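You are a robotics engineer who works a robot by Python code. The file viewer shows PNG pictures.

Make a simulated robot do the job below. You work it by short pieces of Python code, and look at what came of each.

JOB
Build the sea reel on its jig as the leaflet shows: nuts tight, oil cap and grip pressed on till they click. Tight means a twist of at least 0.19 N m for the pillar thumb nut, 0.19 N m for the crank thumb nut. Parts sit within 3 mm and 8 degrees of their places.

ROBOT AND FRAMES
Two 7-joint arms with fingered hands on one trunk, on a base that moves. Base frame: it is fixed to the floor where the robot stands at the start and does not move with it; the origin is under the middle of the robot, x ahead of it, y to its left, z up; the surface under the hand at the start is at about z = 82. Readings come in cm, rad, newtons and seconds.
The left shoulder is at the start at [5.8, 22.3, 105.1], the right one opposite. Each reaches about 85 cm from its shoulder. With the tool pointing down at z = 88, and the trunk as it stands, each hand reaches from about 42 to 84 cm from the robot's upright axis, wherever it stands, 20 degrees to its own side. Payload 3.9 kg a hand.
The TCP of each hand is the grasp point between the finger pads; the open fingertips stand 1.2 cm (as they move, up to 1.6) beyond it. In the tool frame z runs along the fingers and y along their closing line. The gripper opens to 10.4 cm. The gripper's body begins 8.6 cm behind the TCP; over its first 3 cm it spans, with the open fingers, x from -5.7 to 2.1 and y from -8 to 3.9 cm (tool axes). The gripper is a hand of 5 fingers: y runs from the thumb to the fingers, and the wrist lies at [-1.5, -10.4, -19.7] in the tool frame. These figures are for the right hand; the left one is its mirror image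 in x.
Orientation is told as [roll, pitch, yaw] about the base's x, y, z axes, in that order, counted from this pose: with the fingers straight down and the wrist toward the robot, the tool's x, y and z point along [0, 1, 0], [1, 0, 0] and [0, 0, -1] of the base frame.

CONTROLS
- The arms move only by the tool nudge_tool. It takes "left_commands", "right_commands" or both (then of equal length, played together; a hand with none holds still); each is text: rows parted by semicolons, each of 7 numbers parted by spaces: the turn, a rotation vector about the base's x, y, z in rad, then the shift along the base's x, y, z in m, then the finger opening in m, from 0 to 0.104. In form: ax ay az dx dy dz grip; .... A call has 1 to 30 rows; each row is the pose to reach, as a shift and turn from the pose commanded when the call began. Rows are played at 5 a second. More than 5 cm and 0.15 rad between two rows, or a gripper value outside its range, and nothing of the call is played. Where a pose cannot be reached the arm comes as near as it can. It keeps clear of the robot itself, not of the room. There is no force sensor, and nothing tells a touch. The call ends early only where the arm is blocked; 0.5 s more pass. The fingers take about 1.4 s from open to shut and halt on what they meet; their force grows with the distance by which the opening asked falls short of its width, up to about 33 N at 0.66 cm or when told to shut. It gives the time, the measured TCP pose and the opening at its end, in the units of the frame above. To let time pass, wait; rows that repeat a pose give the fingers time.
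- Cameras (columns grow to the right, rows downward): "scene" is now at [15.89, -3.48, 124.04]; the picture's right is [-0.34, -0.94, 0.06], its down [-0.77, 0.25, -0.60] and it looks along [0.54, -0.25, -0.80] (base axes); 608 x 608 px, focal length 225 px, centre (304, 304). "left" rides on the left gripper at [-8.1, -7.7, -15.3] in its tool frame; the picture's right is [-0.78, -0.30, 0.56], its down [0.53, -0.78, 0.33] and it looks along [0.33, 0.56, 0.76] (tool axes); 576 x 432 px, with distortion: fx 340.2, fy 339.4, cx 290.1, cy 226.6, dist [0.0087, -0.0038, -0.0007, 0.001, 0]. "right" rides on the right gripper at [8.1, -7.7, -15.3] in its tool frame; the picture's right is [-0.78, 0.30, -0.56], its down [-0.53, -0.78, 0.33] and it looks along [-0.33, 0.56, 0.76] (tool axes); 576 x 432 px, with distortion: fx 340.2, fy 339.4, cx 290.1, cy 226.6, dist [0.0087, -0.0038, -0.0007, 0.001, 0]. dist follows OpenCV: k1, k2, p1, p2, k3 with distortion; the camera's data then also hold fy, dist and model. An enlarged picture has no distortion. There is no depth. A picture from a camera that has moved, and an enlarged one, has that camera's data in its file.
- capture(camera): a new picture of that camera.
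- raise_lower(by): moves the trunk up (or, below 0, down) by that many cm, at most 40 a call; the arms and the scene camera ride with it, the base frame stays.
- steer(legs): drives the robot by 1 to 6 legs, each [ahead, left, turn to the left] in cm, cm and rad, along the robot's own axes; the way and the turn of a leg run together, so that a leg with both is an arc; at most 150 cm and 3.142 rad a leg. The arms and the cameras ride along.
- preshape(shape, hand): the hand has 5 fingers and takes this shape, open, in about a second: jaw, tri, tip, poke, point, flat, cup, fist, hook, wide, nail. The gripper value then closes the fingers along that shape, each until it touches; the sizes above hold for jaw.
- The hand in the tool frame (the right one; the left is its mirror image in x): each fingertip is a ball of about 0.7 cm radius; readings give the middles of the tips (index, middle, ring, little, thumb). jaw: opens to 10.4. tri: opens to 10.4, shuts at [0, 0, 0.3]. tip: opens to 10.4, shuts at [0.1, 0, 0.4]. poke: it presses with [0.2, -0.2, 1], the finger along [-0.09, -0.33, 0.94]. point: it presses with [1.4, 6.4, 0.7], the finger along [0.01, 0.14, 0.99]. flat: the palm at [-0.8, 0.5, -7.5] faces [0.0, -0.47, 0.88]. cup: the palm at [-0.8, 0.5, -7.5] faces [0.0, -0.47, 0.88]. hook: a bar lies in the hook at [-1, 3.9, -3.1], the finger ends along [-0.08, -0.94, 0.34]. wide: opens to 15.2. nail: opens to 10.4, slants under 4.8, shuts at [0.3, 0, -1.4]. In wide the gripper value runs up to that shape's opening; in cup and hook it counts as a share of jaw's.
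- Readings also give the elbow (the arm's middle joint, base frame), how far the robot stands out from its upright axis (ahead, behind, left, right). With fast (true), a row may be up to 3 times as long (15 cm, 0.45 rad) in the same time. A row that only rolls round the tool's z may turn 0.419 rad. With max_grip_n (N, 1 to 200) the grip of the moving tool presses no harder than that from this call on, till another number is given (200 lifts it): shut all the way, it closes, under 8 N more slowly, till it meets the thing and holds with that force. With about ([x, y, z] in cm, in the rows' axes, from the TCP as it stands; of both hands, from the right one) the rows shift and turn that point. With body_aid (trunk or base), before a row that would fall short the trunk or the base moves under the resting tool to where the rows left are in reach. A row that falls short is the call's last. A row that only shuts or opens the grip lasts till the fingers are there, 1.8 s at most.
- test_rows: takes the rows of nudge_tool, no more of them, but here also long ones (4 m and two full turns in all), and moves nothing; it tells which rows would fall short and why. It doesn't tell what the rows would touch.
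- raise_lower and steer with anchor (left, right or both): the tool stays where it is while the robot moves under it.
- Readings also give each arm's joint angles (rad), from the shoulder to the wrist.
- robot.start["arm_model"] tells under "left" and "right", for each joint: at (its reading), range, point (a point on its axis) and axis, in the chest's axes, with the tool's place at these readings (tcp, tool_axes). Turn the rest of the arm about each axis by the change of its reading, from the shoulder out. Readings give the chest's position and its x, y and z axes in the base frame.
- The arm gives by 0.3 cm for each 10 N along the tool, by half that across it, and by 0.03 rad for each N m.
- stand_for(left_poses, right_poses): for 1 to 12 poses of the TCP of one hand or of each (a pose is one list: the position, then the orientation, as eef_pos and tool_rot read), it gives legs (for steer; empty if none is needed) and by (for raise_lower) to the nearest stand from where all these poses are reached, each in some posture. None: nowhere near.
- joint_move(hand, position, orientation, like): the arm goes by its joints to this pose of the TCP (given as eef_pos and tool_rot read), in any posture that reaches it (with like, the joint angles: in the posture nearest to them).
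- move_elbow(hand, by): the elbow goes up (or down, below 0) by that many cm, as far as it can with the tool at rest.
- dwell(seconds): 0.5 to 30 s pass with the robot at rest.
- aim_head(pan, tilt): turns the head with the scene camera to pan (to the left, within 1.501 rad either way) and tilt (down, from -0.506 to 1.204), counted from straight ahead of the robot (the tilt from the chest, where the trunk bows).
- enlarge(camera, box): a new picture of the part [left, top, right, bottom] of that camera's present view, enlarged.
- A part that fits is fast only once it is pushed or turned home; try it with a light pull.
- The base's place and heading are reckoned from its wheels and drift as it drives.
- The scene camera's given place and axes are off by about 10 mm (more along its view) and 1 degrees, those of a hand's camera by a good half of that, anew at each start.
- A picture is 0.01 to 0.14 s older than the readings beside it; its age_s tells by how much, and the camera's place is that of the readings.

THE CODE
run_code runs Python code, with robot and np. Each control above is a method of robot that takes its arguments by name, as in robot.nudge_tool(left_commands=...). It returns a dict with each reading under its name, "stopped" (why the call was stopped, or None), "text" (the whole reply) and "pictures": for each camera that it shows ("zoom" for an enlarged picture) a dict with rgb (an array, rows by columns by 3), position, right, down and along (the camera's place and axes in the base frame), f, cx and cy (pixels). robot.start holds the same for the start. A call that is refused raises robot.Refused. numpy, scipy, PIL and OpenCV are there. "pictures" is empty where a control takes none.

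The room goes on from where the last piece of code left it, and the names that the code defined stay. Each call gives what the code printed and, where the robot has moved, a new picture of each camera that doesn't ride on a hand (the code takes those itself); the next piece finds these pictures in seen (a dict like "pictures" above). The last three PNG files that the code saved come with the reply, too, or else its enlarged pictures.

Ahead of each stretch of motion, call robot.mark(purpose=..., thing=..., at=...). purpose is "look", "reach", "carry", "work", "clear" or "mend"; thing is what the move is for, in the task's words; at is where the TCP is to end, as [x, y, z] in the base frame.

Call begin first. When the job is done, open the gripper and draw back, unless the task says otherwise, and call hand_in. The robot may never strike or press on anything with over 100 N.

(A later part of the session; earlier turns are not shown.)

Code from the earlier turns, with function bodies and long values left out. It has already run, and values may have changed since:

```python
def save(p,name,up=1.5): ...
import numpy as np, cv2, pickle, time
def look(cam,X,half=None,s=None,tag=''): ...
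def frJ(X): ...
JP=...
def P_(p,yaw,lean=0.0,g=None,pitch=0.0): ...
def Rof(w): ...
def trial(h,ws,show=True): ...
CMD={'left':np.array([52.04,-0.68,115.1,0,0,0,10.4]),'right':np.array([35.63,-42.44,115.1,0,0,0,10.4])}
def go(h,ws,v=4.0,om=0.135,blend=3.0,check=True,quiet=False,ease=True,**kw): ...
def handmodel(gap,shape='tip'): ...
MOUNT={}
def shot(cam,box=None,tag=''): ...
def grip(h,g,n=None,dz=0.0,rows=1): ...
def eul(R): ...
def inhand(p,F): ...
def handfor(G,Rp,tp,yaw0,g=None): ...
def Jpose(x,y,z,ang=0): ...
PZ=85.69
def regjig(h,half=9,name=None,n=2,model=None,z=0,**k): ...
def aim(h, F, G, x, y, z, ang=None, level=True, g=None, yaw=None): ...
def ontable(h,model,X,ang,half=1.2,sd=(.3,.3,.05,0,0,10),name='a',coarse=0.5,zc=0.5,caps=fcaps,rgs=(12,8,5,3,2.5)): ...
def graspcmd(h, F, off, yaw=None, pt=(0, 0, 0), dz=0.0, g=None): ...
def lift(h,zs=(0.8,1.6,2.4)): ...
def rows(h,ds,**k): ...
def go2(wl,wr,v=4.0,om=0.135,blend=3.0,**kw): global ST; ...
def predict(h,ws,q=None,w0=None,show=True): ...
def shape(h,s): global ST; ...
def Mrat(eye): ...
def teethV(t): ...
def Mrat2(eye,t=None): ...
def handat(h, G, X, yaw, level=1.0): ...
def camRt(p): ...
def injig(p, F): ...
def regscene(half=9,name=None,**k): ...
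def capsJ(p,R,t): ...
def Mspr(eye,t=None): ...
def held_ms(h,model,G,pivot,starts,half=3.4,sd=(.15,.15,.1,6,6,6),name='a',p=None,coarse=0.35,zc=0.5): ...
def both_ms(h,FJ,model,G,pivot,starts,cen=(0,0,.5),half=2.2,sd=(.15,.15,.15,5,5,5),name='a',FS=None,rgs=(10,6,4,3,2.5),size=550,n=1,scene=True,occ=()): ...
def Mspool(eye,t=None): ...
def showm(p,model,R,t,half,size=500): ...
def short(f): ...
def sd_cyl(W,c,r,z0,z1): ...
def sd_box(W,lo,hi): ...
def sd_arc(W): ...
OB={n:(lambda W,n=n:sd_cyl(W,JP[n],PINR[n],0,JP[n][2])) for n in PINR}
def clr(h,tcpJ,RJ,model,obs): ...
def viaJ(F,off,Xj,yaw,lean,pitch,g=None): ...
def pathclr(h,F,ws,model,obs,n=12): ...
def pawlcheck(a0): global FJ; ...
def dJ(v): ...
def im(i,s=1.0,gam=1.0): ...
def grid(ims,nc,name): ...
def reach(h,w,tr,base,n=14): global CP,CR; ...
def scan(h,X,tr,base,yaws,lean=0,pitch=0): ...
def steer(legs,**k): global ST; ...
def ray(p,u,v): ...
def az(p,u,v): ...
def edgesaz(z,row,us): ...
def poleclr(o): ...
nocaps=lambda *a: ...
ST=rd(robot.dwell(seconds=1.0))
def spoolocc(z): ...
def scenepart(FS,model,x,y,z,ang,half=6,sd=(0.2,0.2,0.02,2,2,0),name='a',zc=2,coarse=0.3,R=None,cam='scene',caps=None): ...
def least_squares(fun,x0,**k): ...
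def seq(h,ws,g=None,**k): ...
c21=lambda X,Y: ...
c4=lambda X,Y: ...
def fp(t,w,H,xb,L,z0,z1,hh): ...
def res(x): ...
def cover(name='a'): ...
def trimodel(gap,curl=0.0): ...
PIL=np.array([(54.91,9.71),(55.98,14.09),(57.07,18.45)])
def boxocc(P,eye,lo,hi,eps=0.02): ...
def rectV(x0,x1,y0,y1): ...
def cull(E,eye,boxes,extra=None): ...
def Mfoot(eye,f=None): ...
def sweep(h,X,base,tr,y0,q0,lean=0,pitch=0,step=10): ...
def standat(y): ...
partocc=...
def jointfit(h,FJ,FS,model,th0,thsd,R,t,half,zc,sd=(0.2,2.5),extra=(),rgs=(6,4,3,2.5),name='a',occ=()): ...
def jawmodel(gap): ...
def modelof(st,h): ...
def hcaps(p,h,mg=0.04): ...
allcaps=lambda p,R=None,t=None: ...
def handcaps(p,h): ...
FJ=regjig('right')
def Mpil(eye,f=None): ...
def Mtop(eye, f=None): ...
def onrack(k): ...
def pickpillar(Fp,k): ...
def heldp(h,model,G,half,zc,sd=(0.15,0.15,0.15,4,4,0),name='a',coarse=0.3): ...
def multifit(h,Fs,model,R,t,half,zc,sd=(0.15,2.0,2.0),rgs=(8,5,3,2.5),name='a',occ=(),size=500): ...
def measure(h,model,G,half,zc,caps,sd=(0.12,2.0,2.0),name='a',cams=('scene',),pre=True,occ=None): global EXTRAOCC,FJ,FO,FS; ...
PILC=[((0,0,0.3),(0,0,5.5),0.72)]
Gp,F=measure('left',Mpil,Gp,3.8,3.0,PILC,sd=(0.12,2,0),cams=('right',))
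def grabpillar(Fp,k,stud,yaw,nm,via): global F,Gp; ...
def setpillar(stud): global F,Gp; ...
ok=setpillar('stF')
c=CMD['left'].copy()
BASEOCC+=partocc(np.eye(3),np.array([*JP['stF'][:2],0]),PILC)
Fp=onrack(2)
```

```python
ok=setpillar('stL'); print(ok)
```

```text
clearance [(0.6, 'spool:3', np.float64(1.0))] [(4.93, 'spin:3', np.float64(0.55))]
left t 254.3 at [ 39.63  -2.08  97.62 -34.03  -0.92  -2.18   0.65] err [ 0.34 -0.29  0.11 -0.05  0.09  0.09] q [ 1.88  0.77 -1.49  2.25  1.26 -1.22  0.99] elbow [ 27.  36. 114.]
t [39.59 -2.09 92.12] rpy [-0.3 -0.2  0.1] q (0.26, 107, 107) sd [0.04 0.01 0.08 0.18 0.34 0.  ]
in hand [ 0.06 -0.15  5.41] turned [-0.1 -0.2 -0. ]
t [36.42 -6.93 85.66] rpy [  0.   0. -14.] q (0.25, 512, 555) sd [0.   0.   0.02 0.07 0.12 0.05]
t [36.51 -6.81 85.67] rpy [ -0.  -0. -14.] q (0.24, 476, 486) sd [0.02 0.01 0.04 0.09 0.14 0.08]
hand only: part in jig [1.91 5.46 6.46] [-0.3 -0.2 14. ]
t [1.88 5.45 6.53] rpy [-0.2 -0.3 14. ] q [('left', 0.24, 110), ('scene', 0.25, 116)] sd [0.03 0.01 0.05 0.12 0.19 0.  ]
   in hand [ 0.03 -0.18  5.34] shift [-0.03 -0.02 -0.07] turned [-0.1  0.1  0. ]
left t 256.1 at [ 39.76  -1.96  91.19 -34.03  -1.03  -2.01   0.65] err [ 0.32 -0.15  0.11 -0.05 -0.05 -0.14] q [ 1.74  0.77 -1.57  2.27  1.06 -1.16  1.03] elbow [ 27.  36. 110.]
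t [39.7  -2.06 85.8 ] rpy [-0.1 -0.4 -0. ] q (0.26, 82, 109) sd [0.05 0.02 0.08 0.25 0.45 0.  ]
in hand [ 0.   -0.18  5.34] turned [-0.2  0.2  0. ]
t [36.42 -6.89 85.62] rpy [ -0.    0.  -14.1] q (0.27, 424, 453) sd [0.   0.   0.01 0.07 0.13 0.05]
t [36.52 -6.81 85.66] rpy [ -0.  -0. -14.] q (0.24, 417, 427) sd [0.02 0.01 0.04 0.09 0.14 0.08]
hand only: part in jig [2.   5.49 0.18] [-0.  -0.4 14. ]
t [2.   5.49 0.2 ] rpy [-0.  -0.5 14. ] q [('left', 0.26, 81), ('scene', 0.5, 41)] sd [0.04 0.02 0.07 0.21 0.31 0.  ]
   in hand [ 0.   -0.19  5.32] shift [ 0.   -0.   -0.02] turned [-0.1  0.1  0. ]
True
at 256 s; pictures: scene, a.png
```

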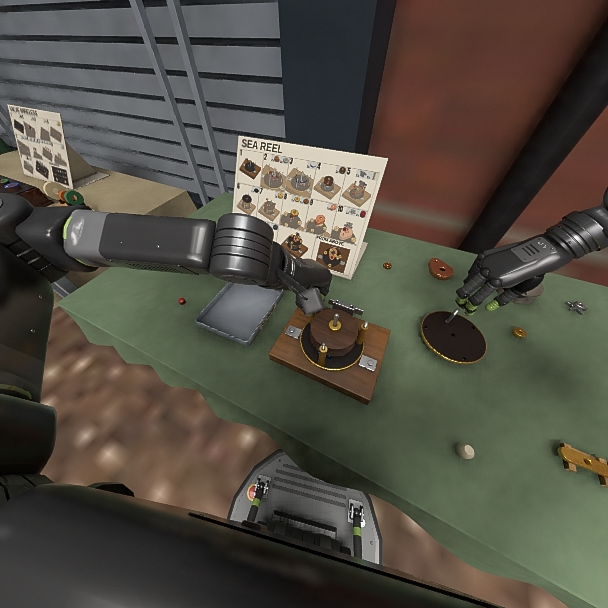

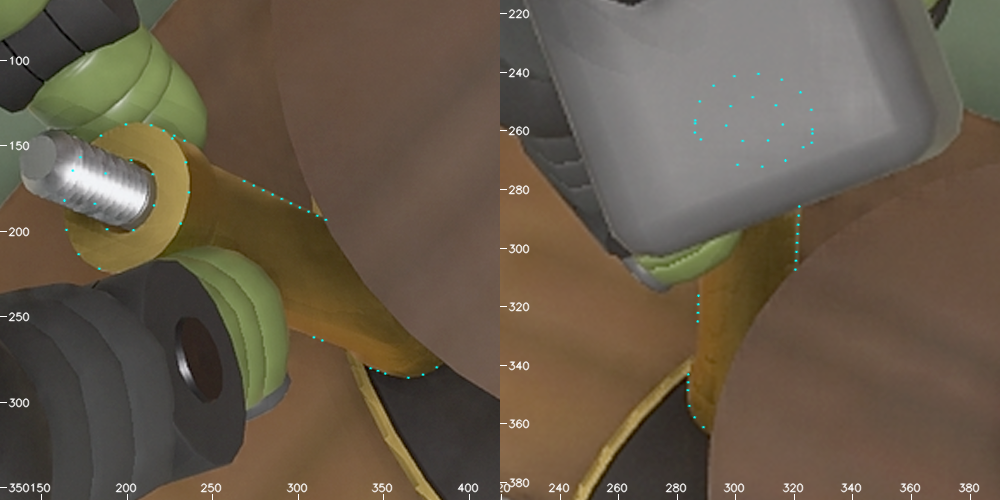

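```python
def camview(h,w,X):
    R=Rof(w); Rc=R@MOUNT[h][0]; tc=w[:3]+R@MOUNT[h][1]; Pc=(np.atleast_2d(X)-tc)@Rc
    return np.round(np.c_[290+340*Pc[:,0]/Pc[:,2],227+340*Pc[:,1]/Pc[:,2],np.linalg.norm(Pc,axis=1)]),tc.round()
Xs=np.array([frJ([0,0,PZ]),frJ([0,0,PZ+9]),frJ([3.5,0,PZ+14]),frJ([-5.8,0,PZ+7]),frJ([2,5.5,PZ+7])])
for pos,y,pit in (((43,22,98),-105,0),((43,22,98),-105,-15),((43,22,96),-100,-20),((42,22,96),-90,-20),((42,24,96),-85,-20)):
    w=P_(pos,y,0,None,pit); v,tc=camview('left',w,Xs); print(pos,y,pit,tc,v.tolist(),end=' ')
    c=CMD['left']; trial('left',[c+[0,0,5,0,0,0,0],w]); o=predict('left',[c+[0,0,5,0,0,0,0],w])
```

```text
(43, 22, 98) -105 0 [ 37.  32. 113.] [[269.0, 114.0, 47.0], [220.0, 67.0, 43.0], [162.0, 57.0, 42.0], [270.0, 43.0, 43.0], [230.0, 118.0, 39.0]] every row is in reach 
left ok True lowest elbow [ 19.  43. 110.] end q [ 1.72  1.08 -1.35  1.52  2.21 -1.66 -1.27] end elbow [ 20.  43. 110.]
(43, 22, 98) -105 -15 [ 38.  35. 111.] [[308.0, 162.0, 49.0], [266.0, 116.0, 45.0], [217.0, 105.0, 44.0], [312.0, 97.0, 45.0], [269.0, 158.0, 41.0]] every row is in reach 
left ok True lowest elbow [ 19.  43. 109.] end q [ 1.62  1.09 -1.31  1.39  2.42 -1.67 -1.4 ] end elbow [ 19.  43. 109.]
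(43, 22, 96) -100 -20 [ 37.  36. 108.] [[326.0, 157.0, 48.0], [285.0, 107.0, 45.0], [236.0, 93.0, 44.0], [333.0, 89.0, 44.0], [283.0, 149.0, 41.0]] every row is in reach 
left ok True lowest elbow [ 18.  44. 108.] end q [ 1.55  1.15 -1.32  1.41  2.48 -1.57 -1.43] end elbow [ 18.  44. 108.]
(42, 22, 96) -90 -20 [ 34.  34. 108.] [[353.0, 141.0, 47.0], [312.0, 86.0, 43.0], [262.0, 69.0, 43.0], [365.0, 70.0, 43.0], [306.0, 132.0, 40.0]] every row is in reach 
left ok True lowest elbow [ 14.  45. 108.] end q [ 1.56  1.27 -1.34  1.57  2.49 -1.38 -1.32] end elbow [ 14.  45. 108.]
(42, 24, 96) -85 -20 [ 33.  36. 108.] [[367.0, 124.0, 48.0], [329.0, 68.0, 45.0], [280.0, 49.0, 45.0], [382.0, 53.0, 44.0], [319.0, 114.0, 41.0]] every row is in reach 
left ok True lowest elbow [ 12.  46. 108.] end q [ 1.57  1.33 -1.37  1.58  2.49 -1.34 -1.31] end elbow [ 12.  46. 108.]
at 256 s; pictures: scene
```

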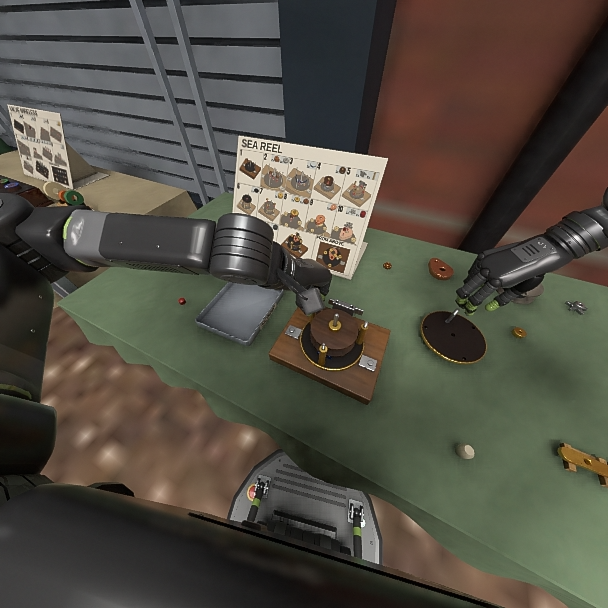

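```python
robot.mark(purpose='clear',thing='third pillar',at=[43,21,96])
grip('left',2.5,200)
BASEOCC+=partocc(np.eye(3),np.array([*JP['stL'][:2],0]),PILC)
robot.mark(purpose='reach',thing='top plate',at=[44.24,-33.5,86.5])
shape('right','wide'); print(ST['right_fingertips'],ST['right_finger_gap'])
Ft=ontable('right',Mtop,[44.24,-33.5,83.92],11,half=8,sd=(0.3,0.3,0.2,0.3,0.3,2),name='a',coarse=0.4,zc=0,caps=allcaps)
save(shot('right'),'b',1.5); save(look('scene',[44.2,-33.5,92],half=14),'c',1.3)
```

```text
left t 257.8 at [ 39.75  -1.93  91.17 -34.03  -1.09  -1.89   2.26] err [ 0.31 -0.12  0.09 -0.05 -0.1  -0.03] q [ 1.73  0.77 -1.57  2.27  1.06 -1.16  1.03] elbow [ 27.  36. 110.]
   tips [[0.08, 2.04, 0.34], [0.78, -0.46, -4.8], [2.47, -0.81, -5.72], [3.57, -0.88, -6.32], [0.07, -2.15, 0.33]] chest [-1.28, -7.85, 109.56]
[[0.51, 8.19, -1.44], [-1.04, 8.18, -1.21], [-2.9, 7.86, -1.4], [-4.66, 6.94, -2.93], [-0.12, -8.29, -1.38]] 15.01
t [ 44.13 -33.52  83.95] rpy [-0.  -0.  11.1] q (0.18, 318, 320) sd [0.01 0.01 0.03 0.22 0.23 0.23]
tool [ 44.31 -33.56  93.97] part in tool [ 0.15  0.04 10.02] shot 516
at 259 s; pictures: scene, a.png, b.png, c.png
```

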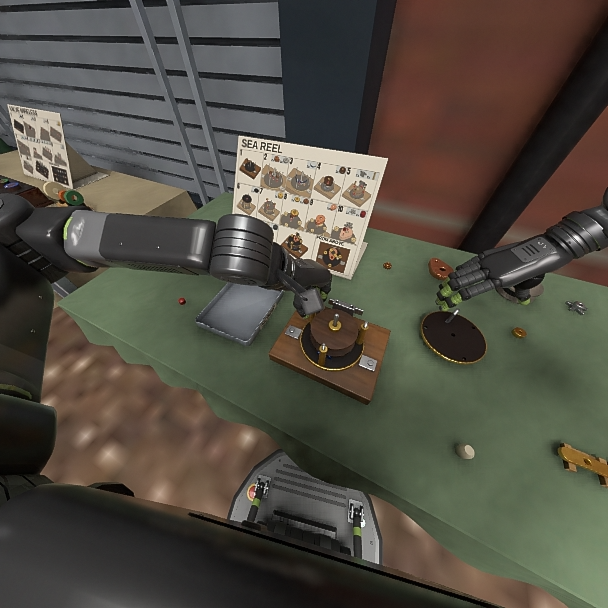

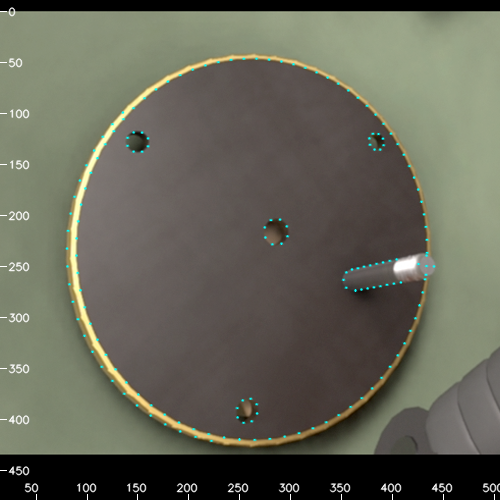

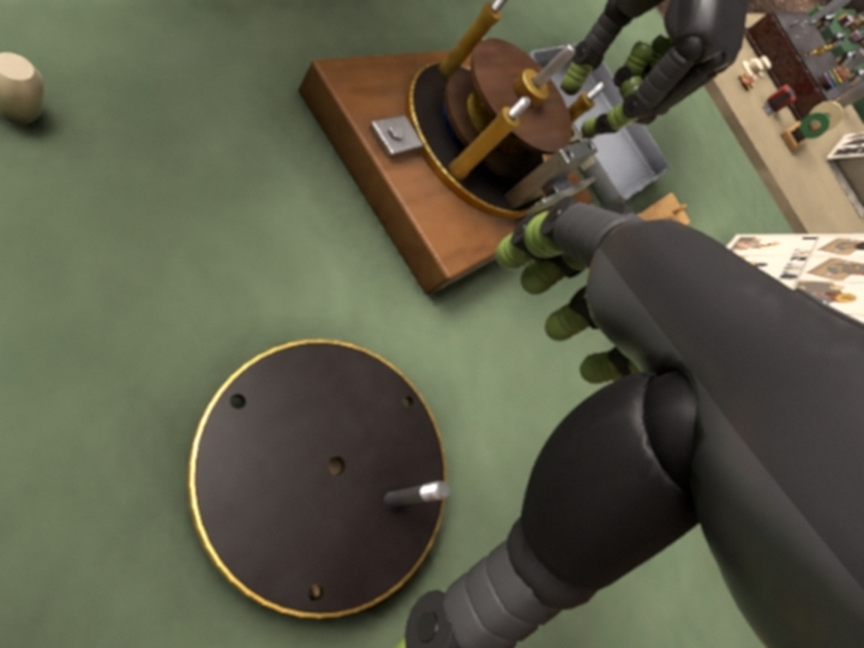

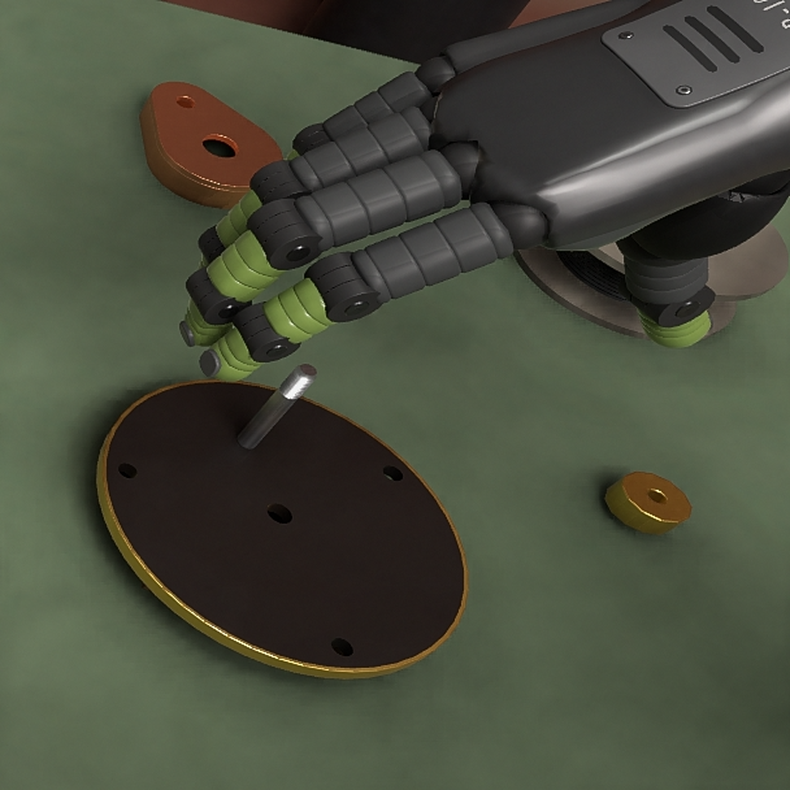

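```python
w=graspcmd('right',Ft,(-0.6,-0.05,-1.25),pt=(0,0,0),g=15.2); print(w)
c=CMD['left'].copy(); LW=P_((43,21,96),-102,0,None,-12)
go2([c+[0,0,5,0,0,0,0],LW],[w+[0,0,5,0,0,0,0],w],v=3.0,blend=2.5)
Ft=ontable('right',Mtop,Ft['t'],11,half=8,sd=(0.2,0.2,0.15,0.3,0.3,2),name='a',coarse=0.3,zc=0,caps=lambda p,R,t:handcaps(p,'right'))
G=inhand(Ft['views'][0],Ft); T=((np.array(ST['right_fingertips'])-G[1])@G[0]); print('tips r,z in plate',np.c_[np.hypot(T[:,0],T[:,1]),T[:,2]].round(2).tolist())
save(shot('left'),'b',1.5); save(look('scene',[44.2,-33.5,86],half=11),'c',1.3)
```

```text
[ 43.462 -33.568  82.728 105.      0.      0.     15.2  ]
left t 261.6 at [  43.28   20.94   96.11 -102.04    0.34  -12.26    2.26] err [ 0.28 -0.06  0.11 -0.04  0.34 -0.26] q [ 1.61  1.11 -1.33  1.47  2.37 -1.57 -1.36] elbow [ 19.  43. 108.]
   tips [[0.08, 2.04, 0.34], [0.96, -0.43, -4.65], [2.52, -0.71, -5.68], [3.58, -0.81, -6.24], [0.07, -2.15, 0.33]] chest [-1.4, -7.79, 109.6]
right t 261.6 at [ 43.52 -33.66  82.84 105.25   0.06  -0.29  15.16] err [ 0.06 -0.09  0.11  0.25  0.06 -0.29] q [ 1.55  1.03 -1.58  1.56  2.15 -1.3  -1.43] elbow [ 21. -57. 106.]
t [ 44.16 -33.68  83.99] rpy [ 0. -0. 11.] q (0.21, 189, 208) sd [0.01 0.03 0.05 0.24 0.25 0.37]
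tool [ 43.54 -33.67  82.72] part in tool [-0.59 -0.17 -1.28] shot 519
tips r,z in plate [[8.43, 0.19], [8.46, 0.06], [8.8, 0.37], [8.79, 2.43], [8.17, 0.13]]
at 262 s; pictures: scene, a.png, b.png, c.png
```

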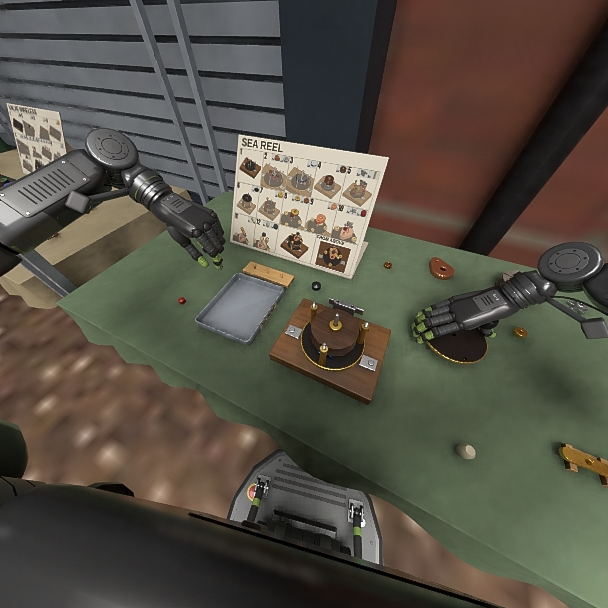

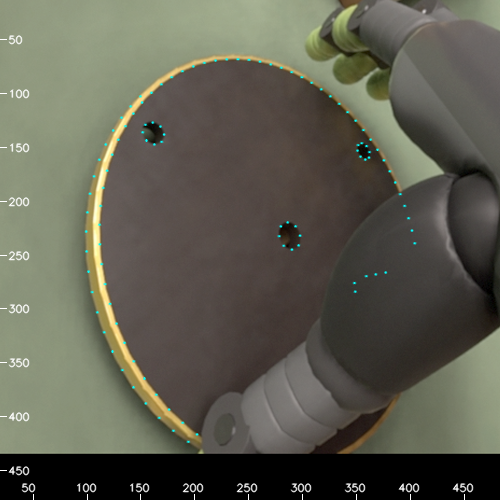

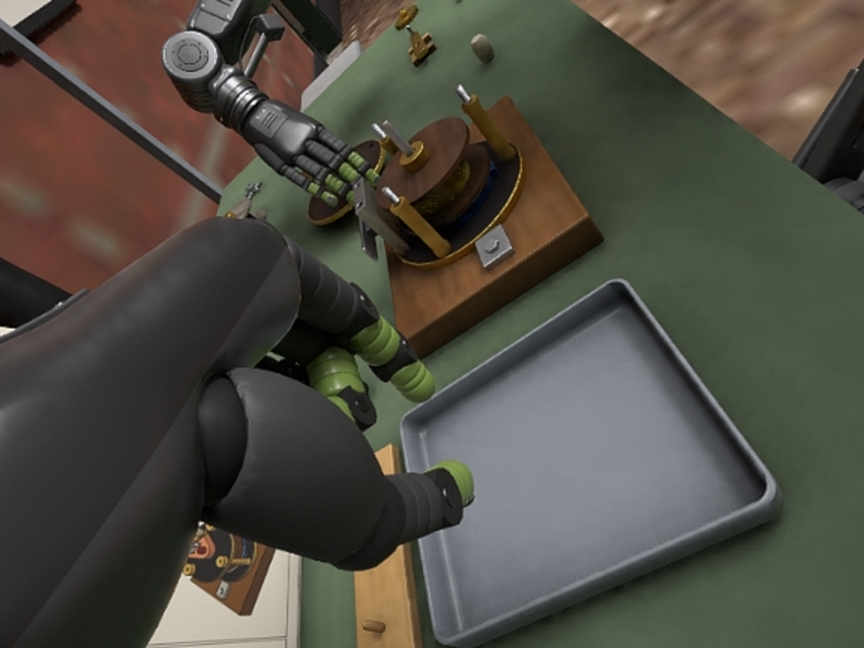

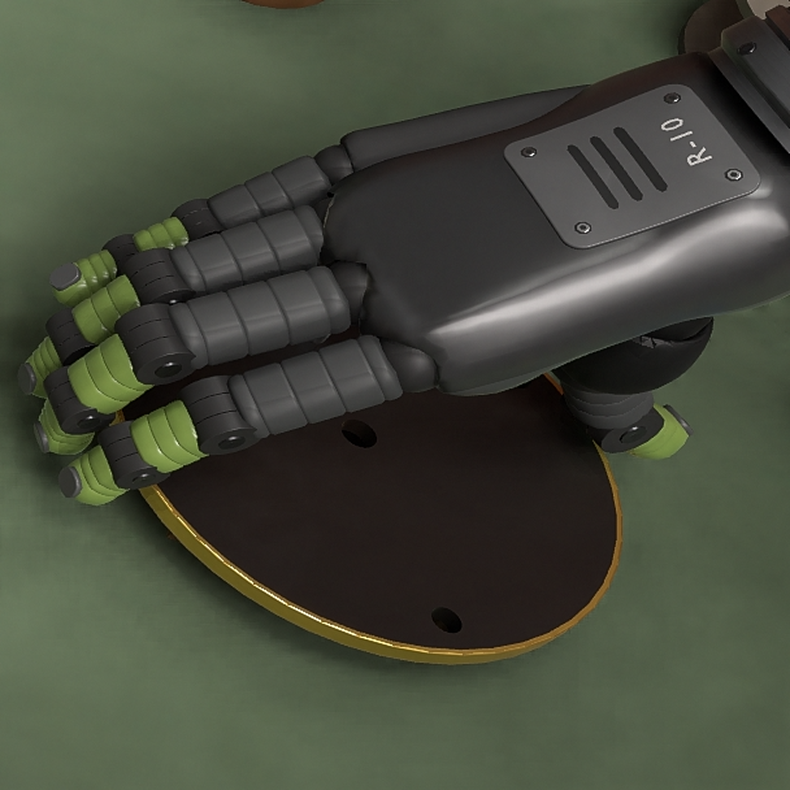

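```python
grip('right',12.7,18)
def platecheck(G,name='a'):
    G2=heldp('right',Mtop,G,8,0,sd=(0.2,0.2,0.2,2,2,2),name=name)
    T=((np.array(ST['right_fingertips'])-G2[1])@G2[0]); print('tips r,z in plate',np.c_[np.hypot(T[:,0],T[:,1]),T[:,2]].round(2).tolist(),'gap',ST['right_finger_gap'],'tilt',eul(Rof(CMD['right'])@G2[0]).round(1))
    return G2
Gt=platecheck(G)
save(look('scene',[44.2,-33.5,85],half=9),'c',1.3); save(look('left',[43,-27,84],half=6),'b',1.4)
```

```text
right t 263.4 at [ 43.7  -33.49  82.85 105.31   0.11  -0.4   13.23] err [ 0.24  0.08  0.12  0.31  0.11 -0.4 ] q [ 1.55  1.02 -1.58  1.56  2.15 -1.31 -1.43] elbow [ 21. -57. 106.]
   tips [[0.62, 7.34, -0.61], [-1.1, 7.31, -0.58], [-2.77, 7.01, -0.66], [-4.35, 6.5, -2.42], [-0.02, -7.22, -0.61]] chest [-1.43, -7.75, 109.6]
t [ 44.27 -33.3   84.01] rpy [-0.4 -0.1 11.1] q (0.22, 167, 188) sd [0.02 0.04 0.08 0.52 0.47 0.42]
in hand [-0.65  0.14 -1.22] turned [ 0.6 -0.1 -0. ]
tips r,z in plate [[7.32, -0.51], [7.19, -0.55], [7.2, -0.48], [7.35, 1.27], [7.38, -0.71]] gap 13.23 tilt [-0.7 -0.2 10.8]
at 263 s; pictures: scene, a.png, c.png, b.png
```

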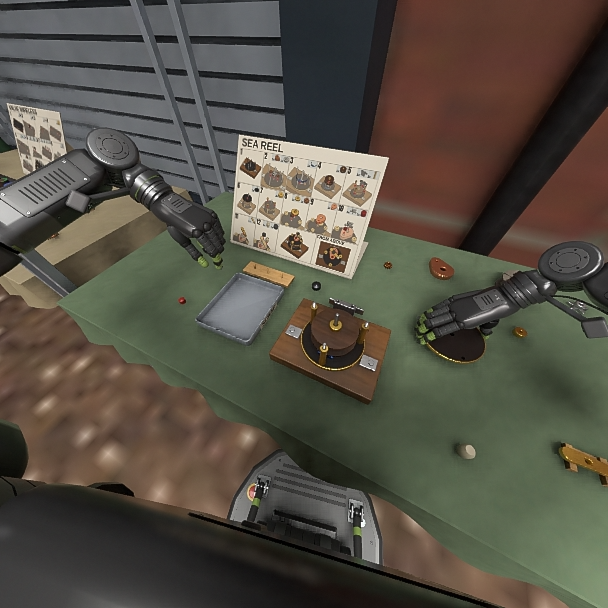

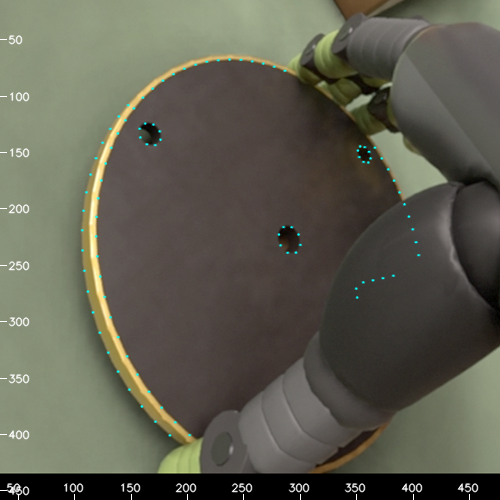

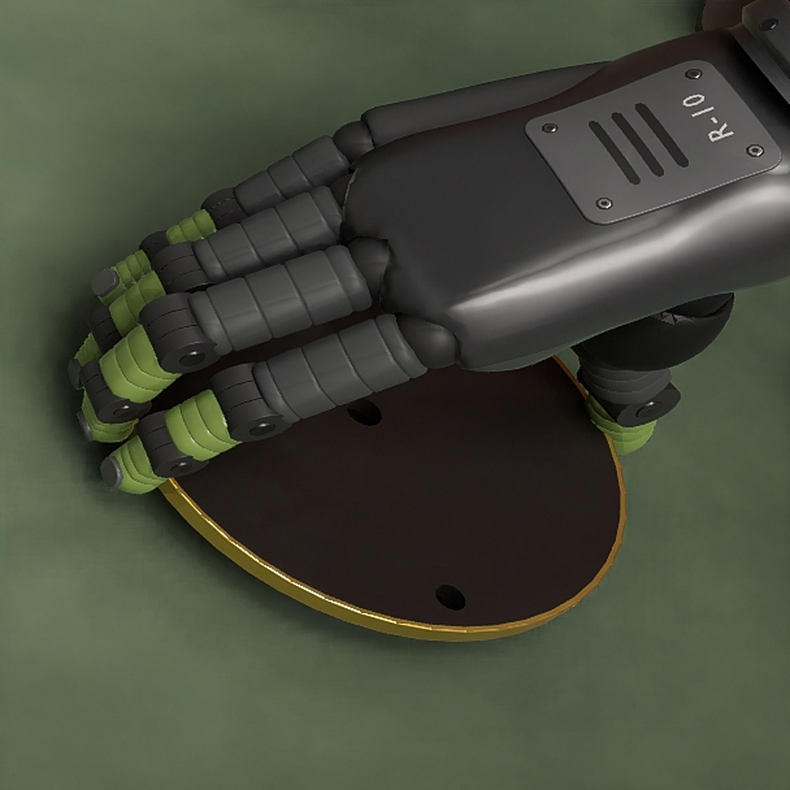

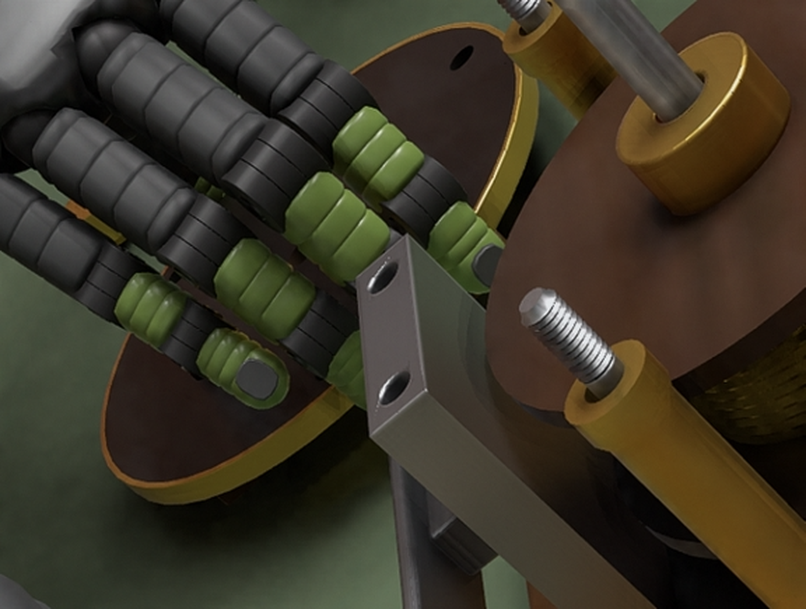

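```python
robot.mark(purpose='carry',thing='top plate',at=[float(x) for x in CMD['right'][:3]+[0,0,2.4]])
lift('right',(0.5,1.3,2.4))
Gt=platecheck(Gt)
save(look('scene',[44.2,-33.5,85],half=9),'c',1.3)
```

```text
right t 264.5 at [ 43.48 -33.61  85.08 105.2    0.06  -0.17  12.87] err [ 0.02 -0.04 -0.05  0.2   0.06 -0.17] q [ 1.63  1.04 -1.61  1.58  2.18 -1.33 -1.4 ] elbow [ 21. -58. 107.]
   tips [[0.56, 7.22, -0.48], [-1.09, 7.36, -0.5], [-2.77, 7.01, -0.66], [-4.28, 6.38, -2.36], [-0.03, -7.1, -0.48]] chest [-1.23, -7.77, 109.24]
t [ 44.09 -33.37  86.12] rpy [-0.7 -1.8 11.2] q (0.23, 164, 187) sd [0.02 0.04 0.08 0.53 0.48 0.39]
in hand [-0.65  0.16 -1.08] turned [ 0.2 -1.6 -0.2]
tips r,z in plate [[7.17, -0.45], [7.22, -0.48], [7.17, -0.38], [7.2, 1.26], [7.28, -0.7]] gap 12.87 tilt [-0.8 -1.8 11. ]
at 265 s; pictures: scene, a.png, c.png
```

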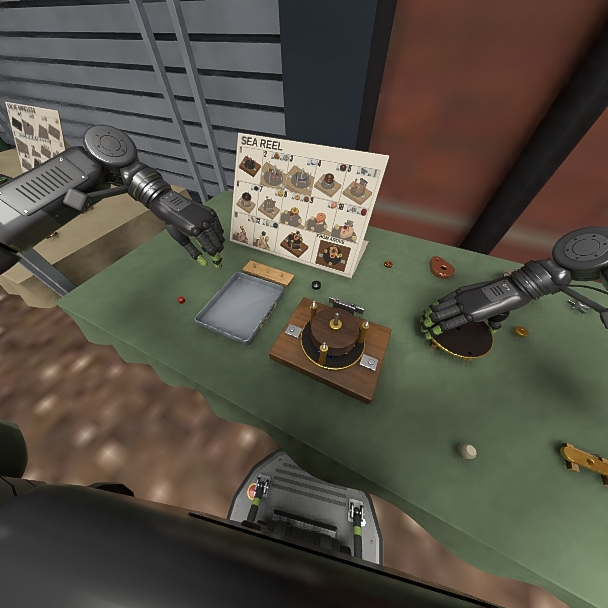

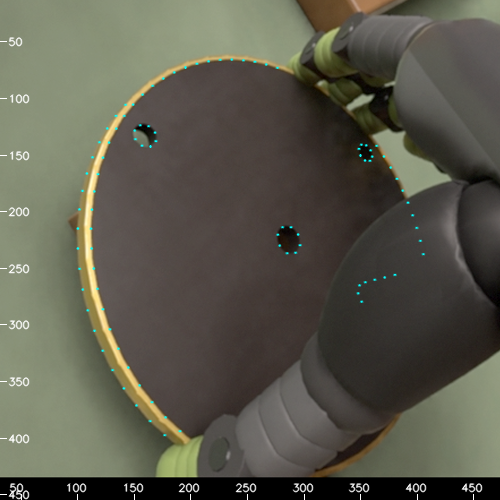

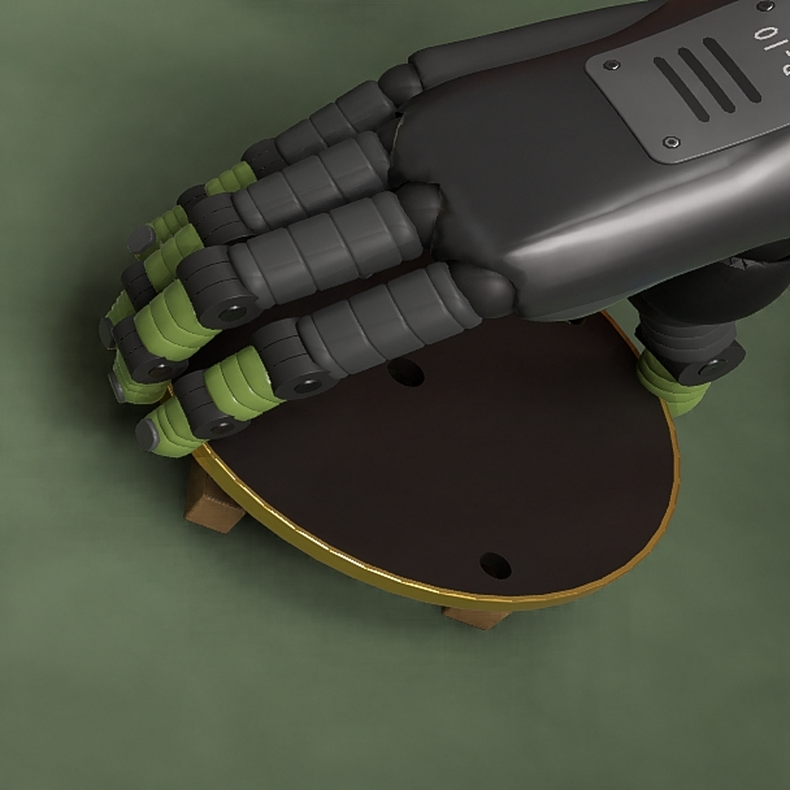

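```python
w=handfor(Gt,*Jpose(0,0,10.1,0),80,12.5); print(w)
ws=[P_([43,-31,93],102,0,12.5),w+[3,-13,2.2,8,0,0,0],w+[0.3,-1,1.7,0,0,0,0],w]
robot.mark(purpose='carry',thing='top plate',at=[float(x) for x in w[:3]])
go('right',ws,v=3.0,blend=3)
TOPC=[((r*np.cos(a),r*np.sin(a),-0.3),(r*np.cos(a+0.5),r*np.sin(a+0.5),-0.3),0.65) for r in (0.8,1.9,3.0,4.1,5.2,6.25) for a in np.arange(0,6.28,0.5)]
Gt=platecheck(Gt,name=None)
save(look('scene',frJ([0,0,PZ+7]),half=10),'c',1.3); save(look('scene',[44.2,-33.5,83],half=9),'b',1.0)
Gt,F=measure('right',Mtop,Gt,8,0,TOPC,sd=(0.15,1.5,1.5),cams=('scene','left'),pre=False,occ=())
```

```text
[35.657 -6.885 94.726 80.001  1.789 -0.917 12.5  ]
right t 267.8 at [35.86 -6.82 94.83 80.21  1.83 -0.86 12.8 ] err [0.2  0.07 0.1  0.21 0.04 0.06] q [ 1.95  0.62 -1.68  2.06  1.79 -0.85  0.02] elbow [ 29. -47. 116.]
   tips [[0.64, 7.14, -0.5], [-1.1, 7.21, -0.33], [-2.66, 6.94, -0.45], [-4.28, 6.38, -2.36], [-0.03, -7.1, -0.48]] chest [-1.35, -7.69, 109.37]
t [36.62 -6.84 95.72] rpy [  0.3  -1.1 -13.4] q (0.26, 171, 185) sd [0.02 0.04 0.07 0.55 0.43 0.4 ]
in hand [-0.72  0.15 -1.  ] turned [-0.3 -1.1 -0.3]
tips r,z in plate [[7.13, -0.35], [7.08, -0.61], [7.06, -0.57], [7.2, 1.25], [7.28, -0.56]] gap 12.8 tilt [  0.4  -1.1 -13.7]
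t [36.55 -6.83 85.79] rpy [ -0.    0.  -13.9] q (0.28, 164, 164) sd [0.01 0.01 0.06 0.15 0.15 0.09]
t [36.54 -6.8  85.67] rpy [  0.  -0. -14.] q (0.25, 350, 350) sd [0.02 0.01 0.04 0.13 0.14 0.09]
t [36.41 -6.91 85.73] rpy [ -0.1  -0.1 -14.2] q (0.52, 267, 269) sd [0.01 0.06 0.04 0.11 0.11 0.08]
hand only: part in jig [0.07 0.   9.93] [ 0.3 -1.2  0.4]
t [0.08 0.02 9.88] rpy [ 0.3 -0.9  0.6] q [('right', 0.25, 166), ('scene', 0.24, 182), ('left', 0.28, 126)] sd [0.01 0.01 0.01 0.09 0.12 0.13]
   in hand [-0.73  0.17 -0.95] shift [-0.01  0.02  0.04] turned [ 0.   0.2 -0.1]
at 268 s; pictures: scene, c.png, b.png, a.png
```

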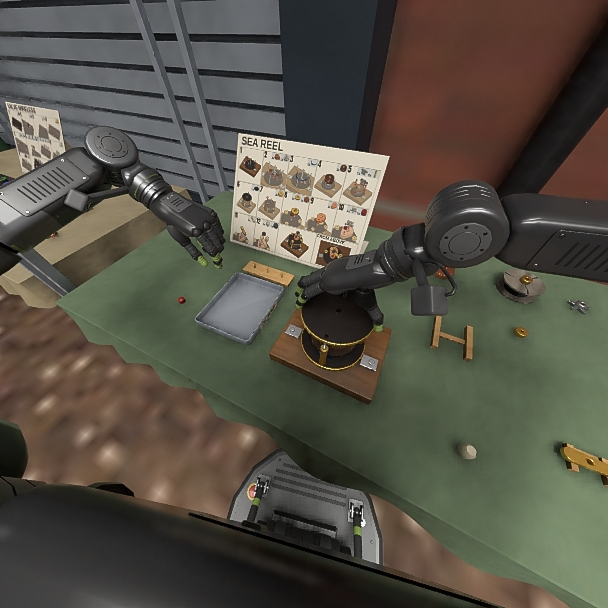

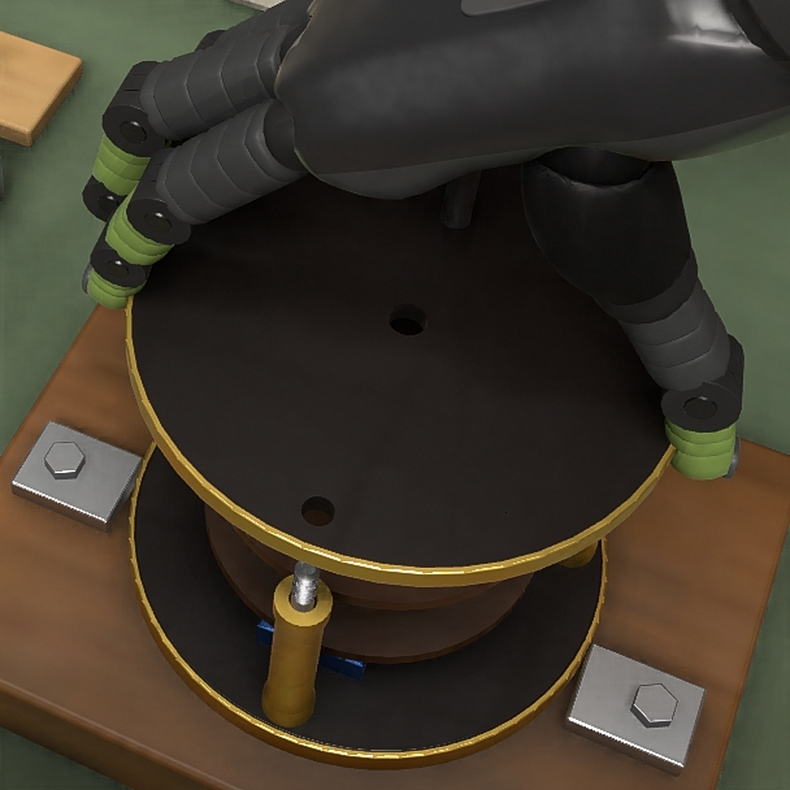

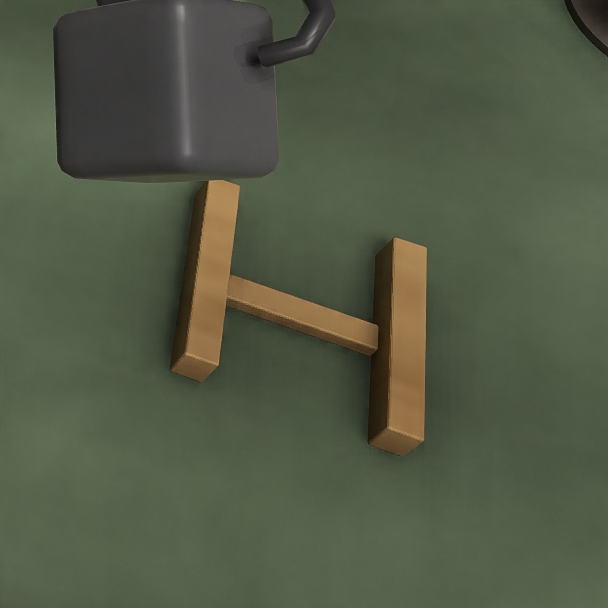

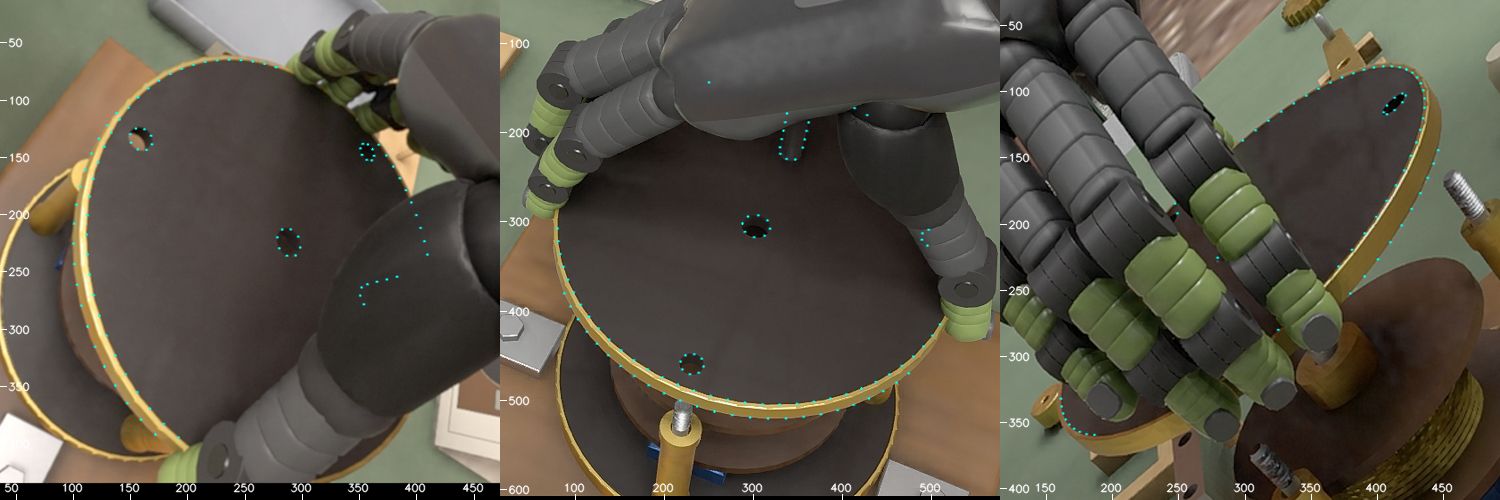

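```python
T=((np.array(ST['right_fingertips'])-Gt[1])@Gt[0]); print([[round(float(np.hypot(*(t[:2]-JP[s][:2]))),2) for s in ('stL','stR')] for t in T])
seq('right',[aim('right',FJ,Gt,0,0,z,0) for z in (9.75,9.5,9.25,8.9,8.5,8.2)])
Gt,F=measure('right',Mtop,Gt,8,0,TOPC,sd=(0.15,1.5,1.5),cams=('scene','left'),pre=False,occ=())
```

```text
[[4.06, 12.93], [2.62, 12.71], [1.5, 12.37], [1.54, 11.95], [12.96, 2.9]]
right t 269.4 at [35.78 -6.8  93.16 79.53  2.98 -0.8  12.84] err [ 0.22  0.08  0.1   0.09  0.26 -0.1 ] q [ 1.92  0.62 -1.7   2.06  1.76 -0.82  0.04] elbow [ 29. -48. 115.]
t [36.41 -6.89 85.79] rpy [ -0.    0.  -13.9] q (0.31, 136, 136) sd [0.01 0.01 0.07 0.14 0.14 0.1 ]
t [36.51 -6.82 85.66] rpy [  0.  -0. -14.] q (0.24, 346, 347) sd [0.02 0.01 0.05 0.13 0.14 0.09]
t [36.38 -6.89 85.71] rpy [ -0.1  -0.1 -14.2] q (0.52, 261, 261) sd [0.01 0.06 0.04 0.11 0.12 0.08]
hand only: part in jig [0.12 0.09 8.17] [ 0.2  0.2 -0.2]
t [0.06 0.07 8.2 ] rpy [ 0.2  1.3 -0.9] q [('right', 0.25, 163), ('scene', 0.24, 179), ('left', 0.49, 119)] sd [0.01 0.01 0.01 0.1  0.13 0.13]
   in hand [-0.67  0.15 -0.98] shift [ 0.06 -0.01 -0.03] turned [-0.1  1.1  0.7]
at 269 s; pictures: scene, a.png
```

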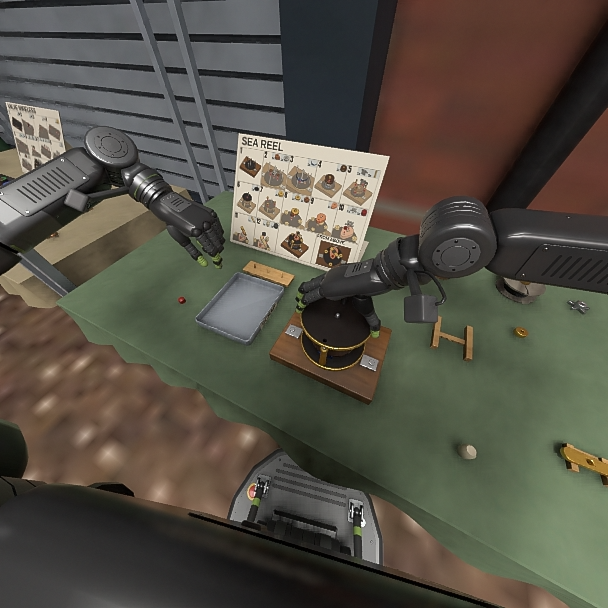

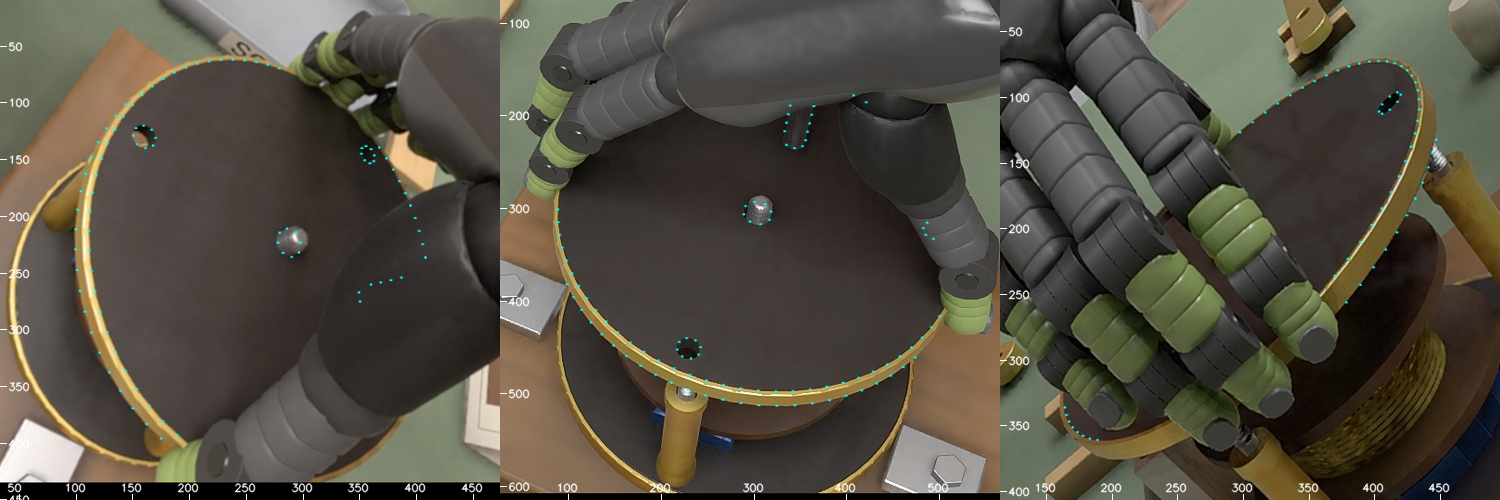

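```python
seq('right',[aim('right',FJ,Gt,0,0,z,0,level=0.8) for z in (8.1,7.9,7.7,7.5,7.25,7.0)])
Gt,F=measure('right',Mtop,Gt,8,0,TOPC,sd=(0.15,1.5,1.5),cams=('scene','left'),pre=False,occ=())
```

```text
right t 271.2 at [35.66 -6.73 91.83 80.56  1.78 -0.74 12.84] err [ 0.16  0.22 -0.01  0.24  0.07 -0.27] q [ 1.9   0.62 -1.72  2.07  1.71 -0.81  0.04] elbow [ 30. -47. 114.]
t [36.38 -6.86 85.76] rpy [ -0.   -0.  -13.9] q (0.26, 151, 151) sd [0.01 0.01 0.07 0.11 0.13 0.1 ]
t [36.51 -6.82 85.66] rpy [  0.  -0. -14.] q (0.24, 350, 351) sd [0.02 0.01 0.05 0.1  0.14 0.08]
t [36.38 -6.91 85.7 ] rpy [ -0.1  -0.1 -14.2] q (0.53, 261, 261) sd [0.01 0.06 0.04 0.11 0.12 0.08]
hand only: part in jig [-0.04  0.05  6.97] [0.2 0.2 0.2]
t [-0.04  0.02  6.95] rpy [-0.1  2.   0.2] q [('right', 0.25, 166), ('scene', 0.25, 168), ('left', 0.29, 123)] sd [0.01 0.01 0.01 0.1  0.13 0.16]
   in hand [-0.67  0.12 -0.96] shift [ 0.   -0.04  0.02] turned [0.1 1.8 0. ]
at 271 s; pictures: scene, a.png
```

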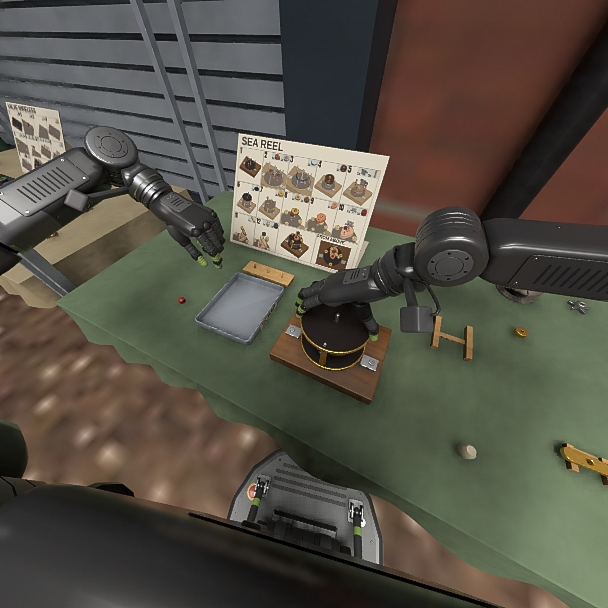

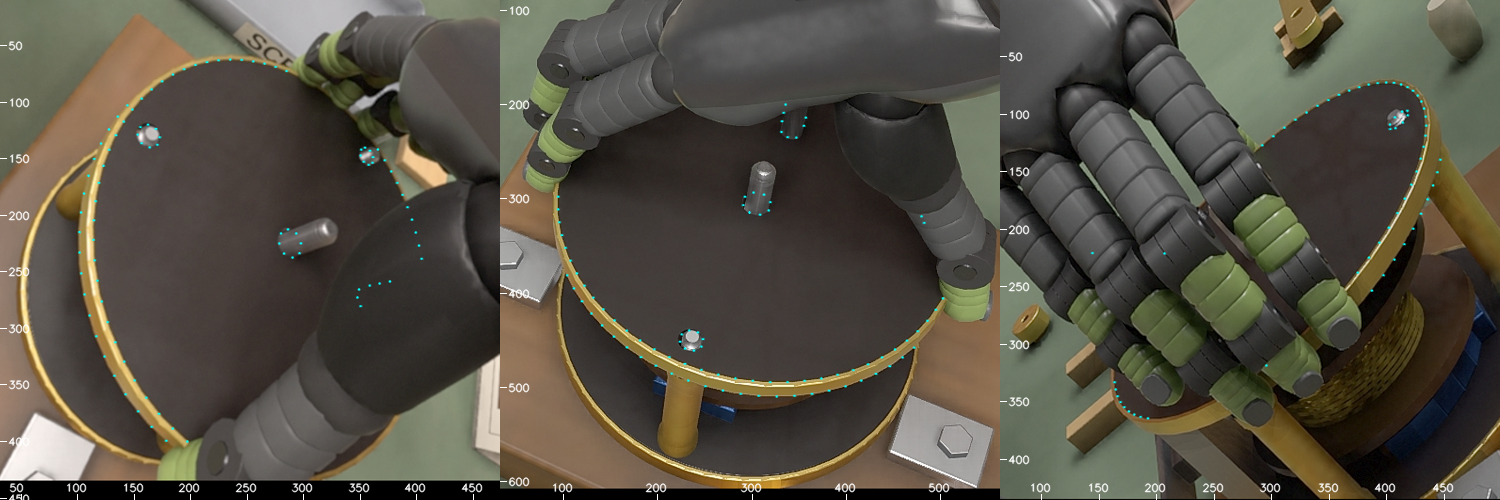

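```python
rows('right',[(0,0,-0.25),(0,0,-0.5),(0,0,-0.6)])
robot.mark(purpose='clear',thing='top plate',at=[float(x) for x in CMD['right'][:3]])
grip('right',15.0,200)
EXTRAOCC=list(BASEOCC)+partocc(np.eye(3),np.array([0,0,6.4]),TOPC)
FJ=regjig('right'); FS=regscene(); FO=regjig('left')
_,F=multifit('right',dict(right=FJ,scene=FS,left=FO),Mtop,np.eye(3),np.array([0,0,6.42]),8,0,sd=(0.15,1.5,1.5))
```

```text
right t 272.3 at [35.66 -6.97 91.33 80.5   1.83 -0.57 12.76] err [ 0.16 -0.02  0.09  0.18  0.13 -0.1 ] q [ 1.89  0.62 -1.72  2.07  1.7  -0.8   0.04] elbow [ 30. -47. 114.]
right t 273.8 at [35.63 -6.97 91.31 80.5   1.66 -0.86 14.93] err [ 0.13 -0.02  0.07  0.18 -0.04 -0.38] q [ 1.89  0.62 -1.72  2.08  1.7  -0.8   0.04] elbow [ 30. -47. 114.]
   tips [[0.53, 8.24, -1.26], [-1.13, 8.24, -1.2], [-2.76, 8.29, -1.79], [-4.45, 7.63, -3.55], [0.06, -8.3, -1.42]] chest [-1.39, -7.68, 109.37]
t [36.38 -6.96 85.75] rpy [ -0.    0.  -13.9] q (0.26, 179, 179) sd [0.01 0.01 0.05 0.11 0.13 0.09]
t [36.51 -6.81 85.66] rpy [ -0.  -0. -14.] q (0.25, 354, 355) sd [0.02 0.01 0.05 0.1  0.14 0.08]
t [36.38 -6.89 85.7 ] rpy [ -0.1  -0.1 -14.2] q (0.5, 262, 262) sd [0.01 0.06 0.04 0.11 0.11 0.08]
t [0.03 0.01 6.45] rpy [-0.   0.   0.4] q [('right', 0.25, 184), ('scene', 0.24, 174), ('left', 0.39, 123)] sd [0.01 0.01 0.01 0.1  0.14 0.16]
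at 274 s; pictures: scene, a.png
```

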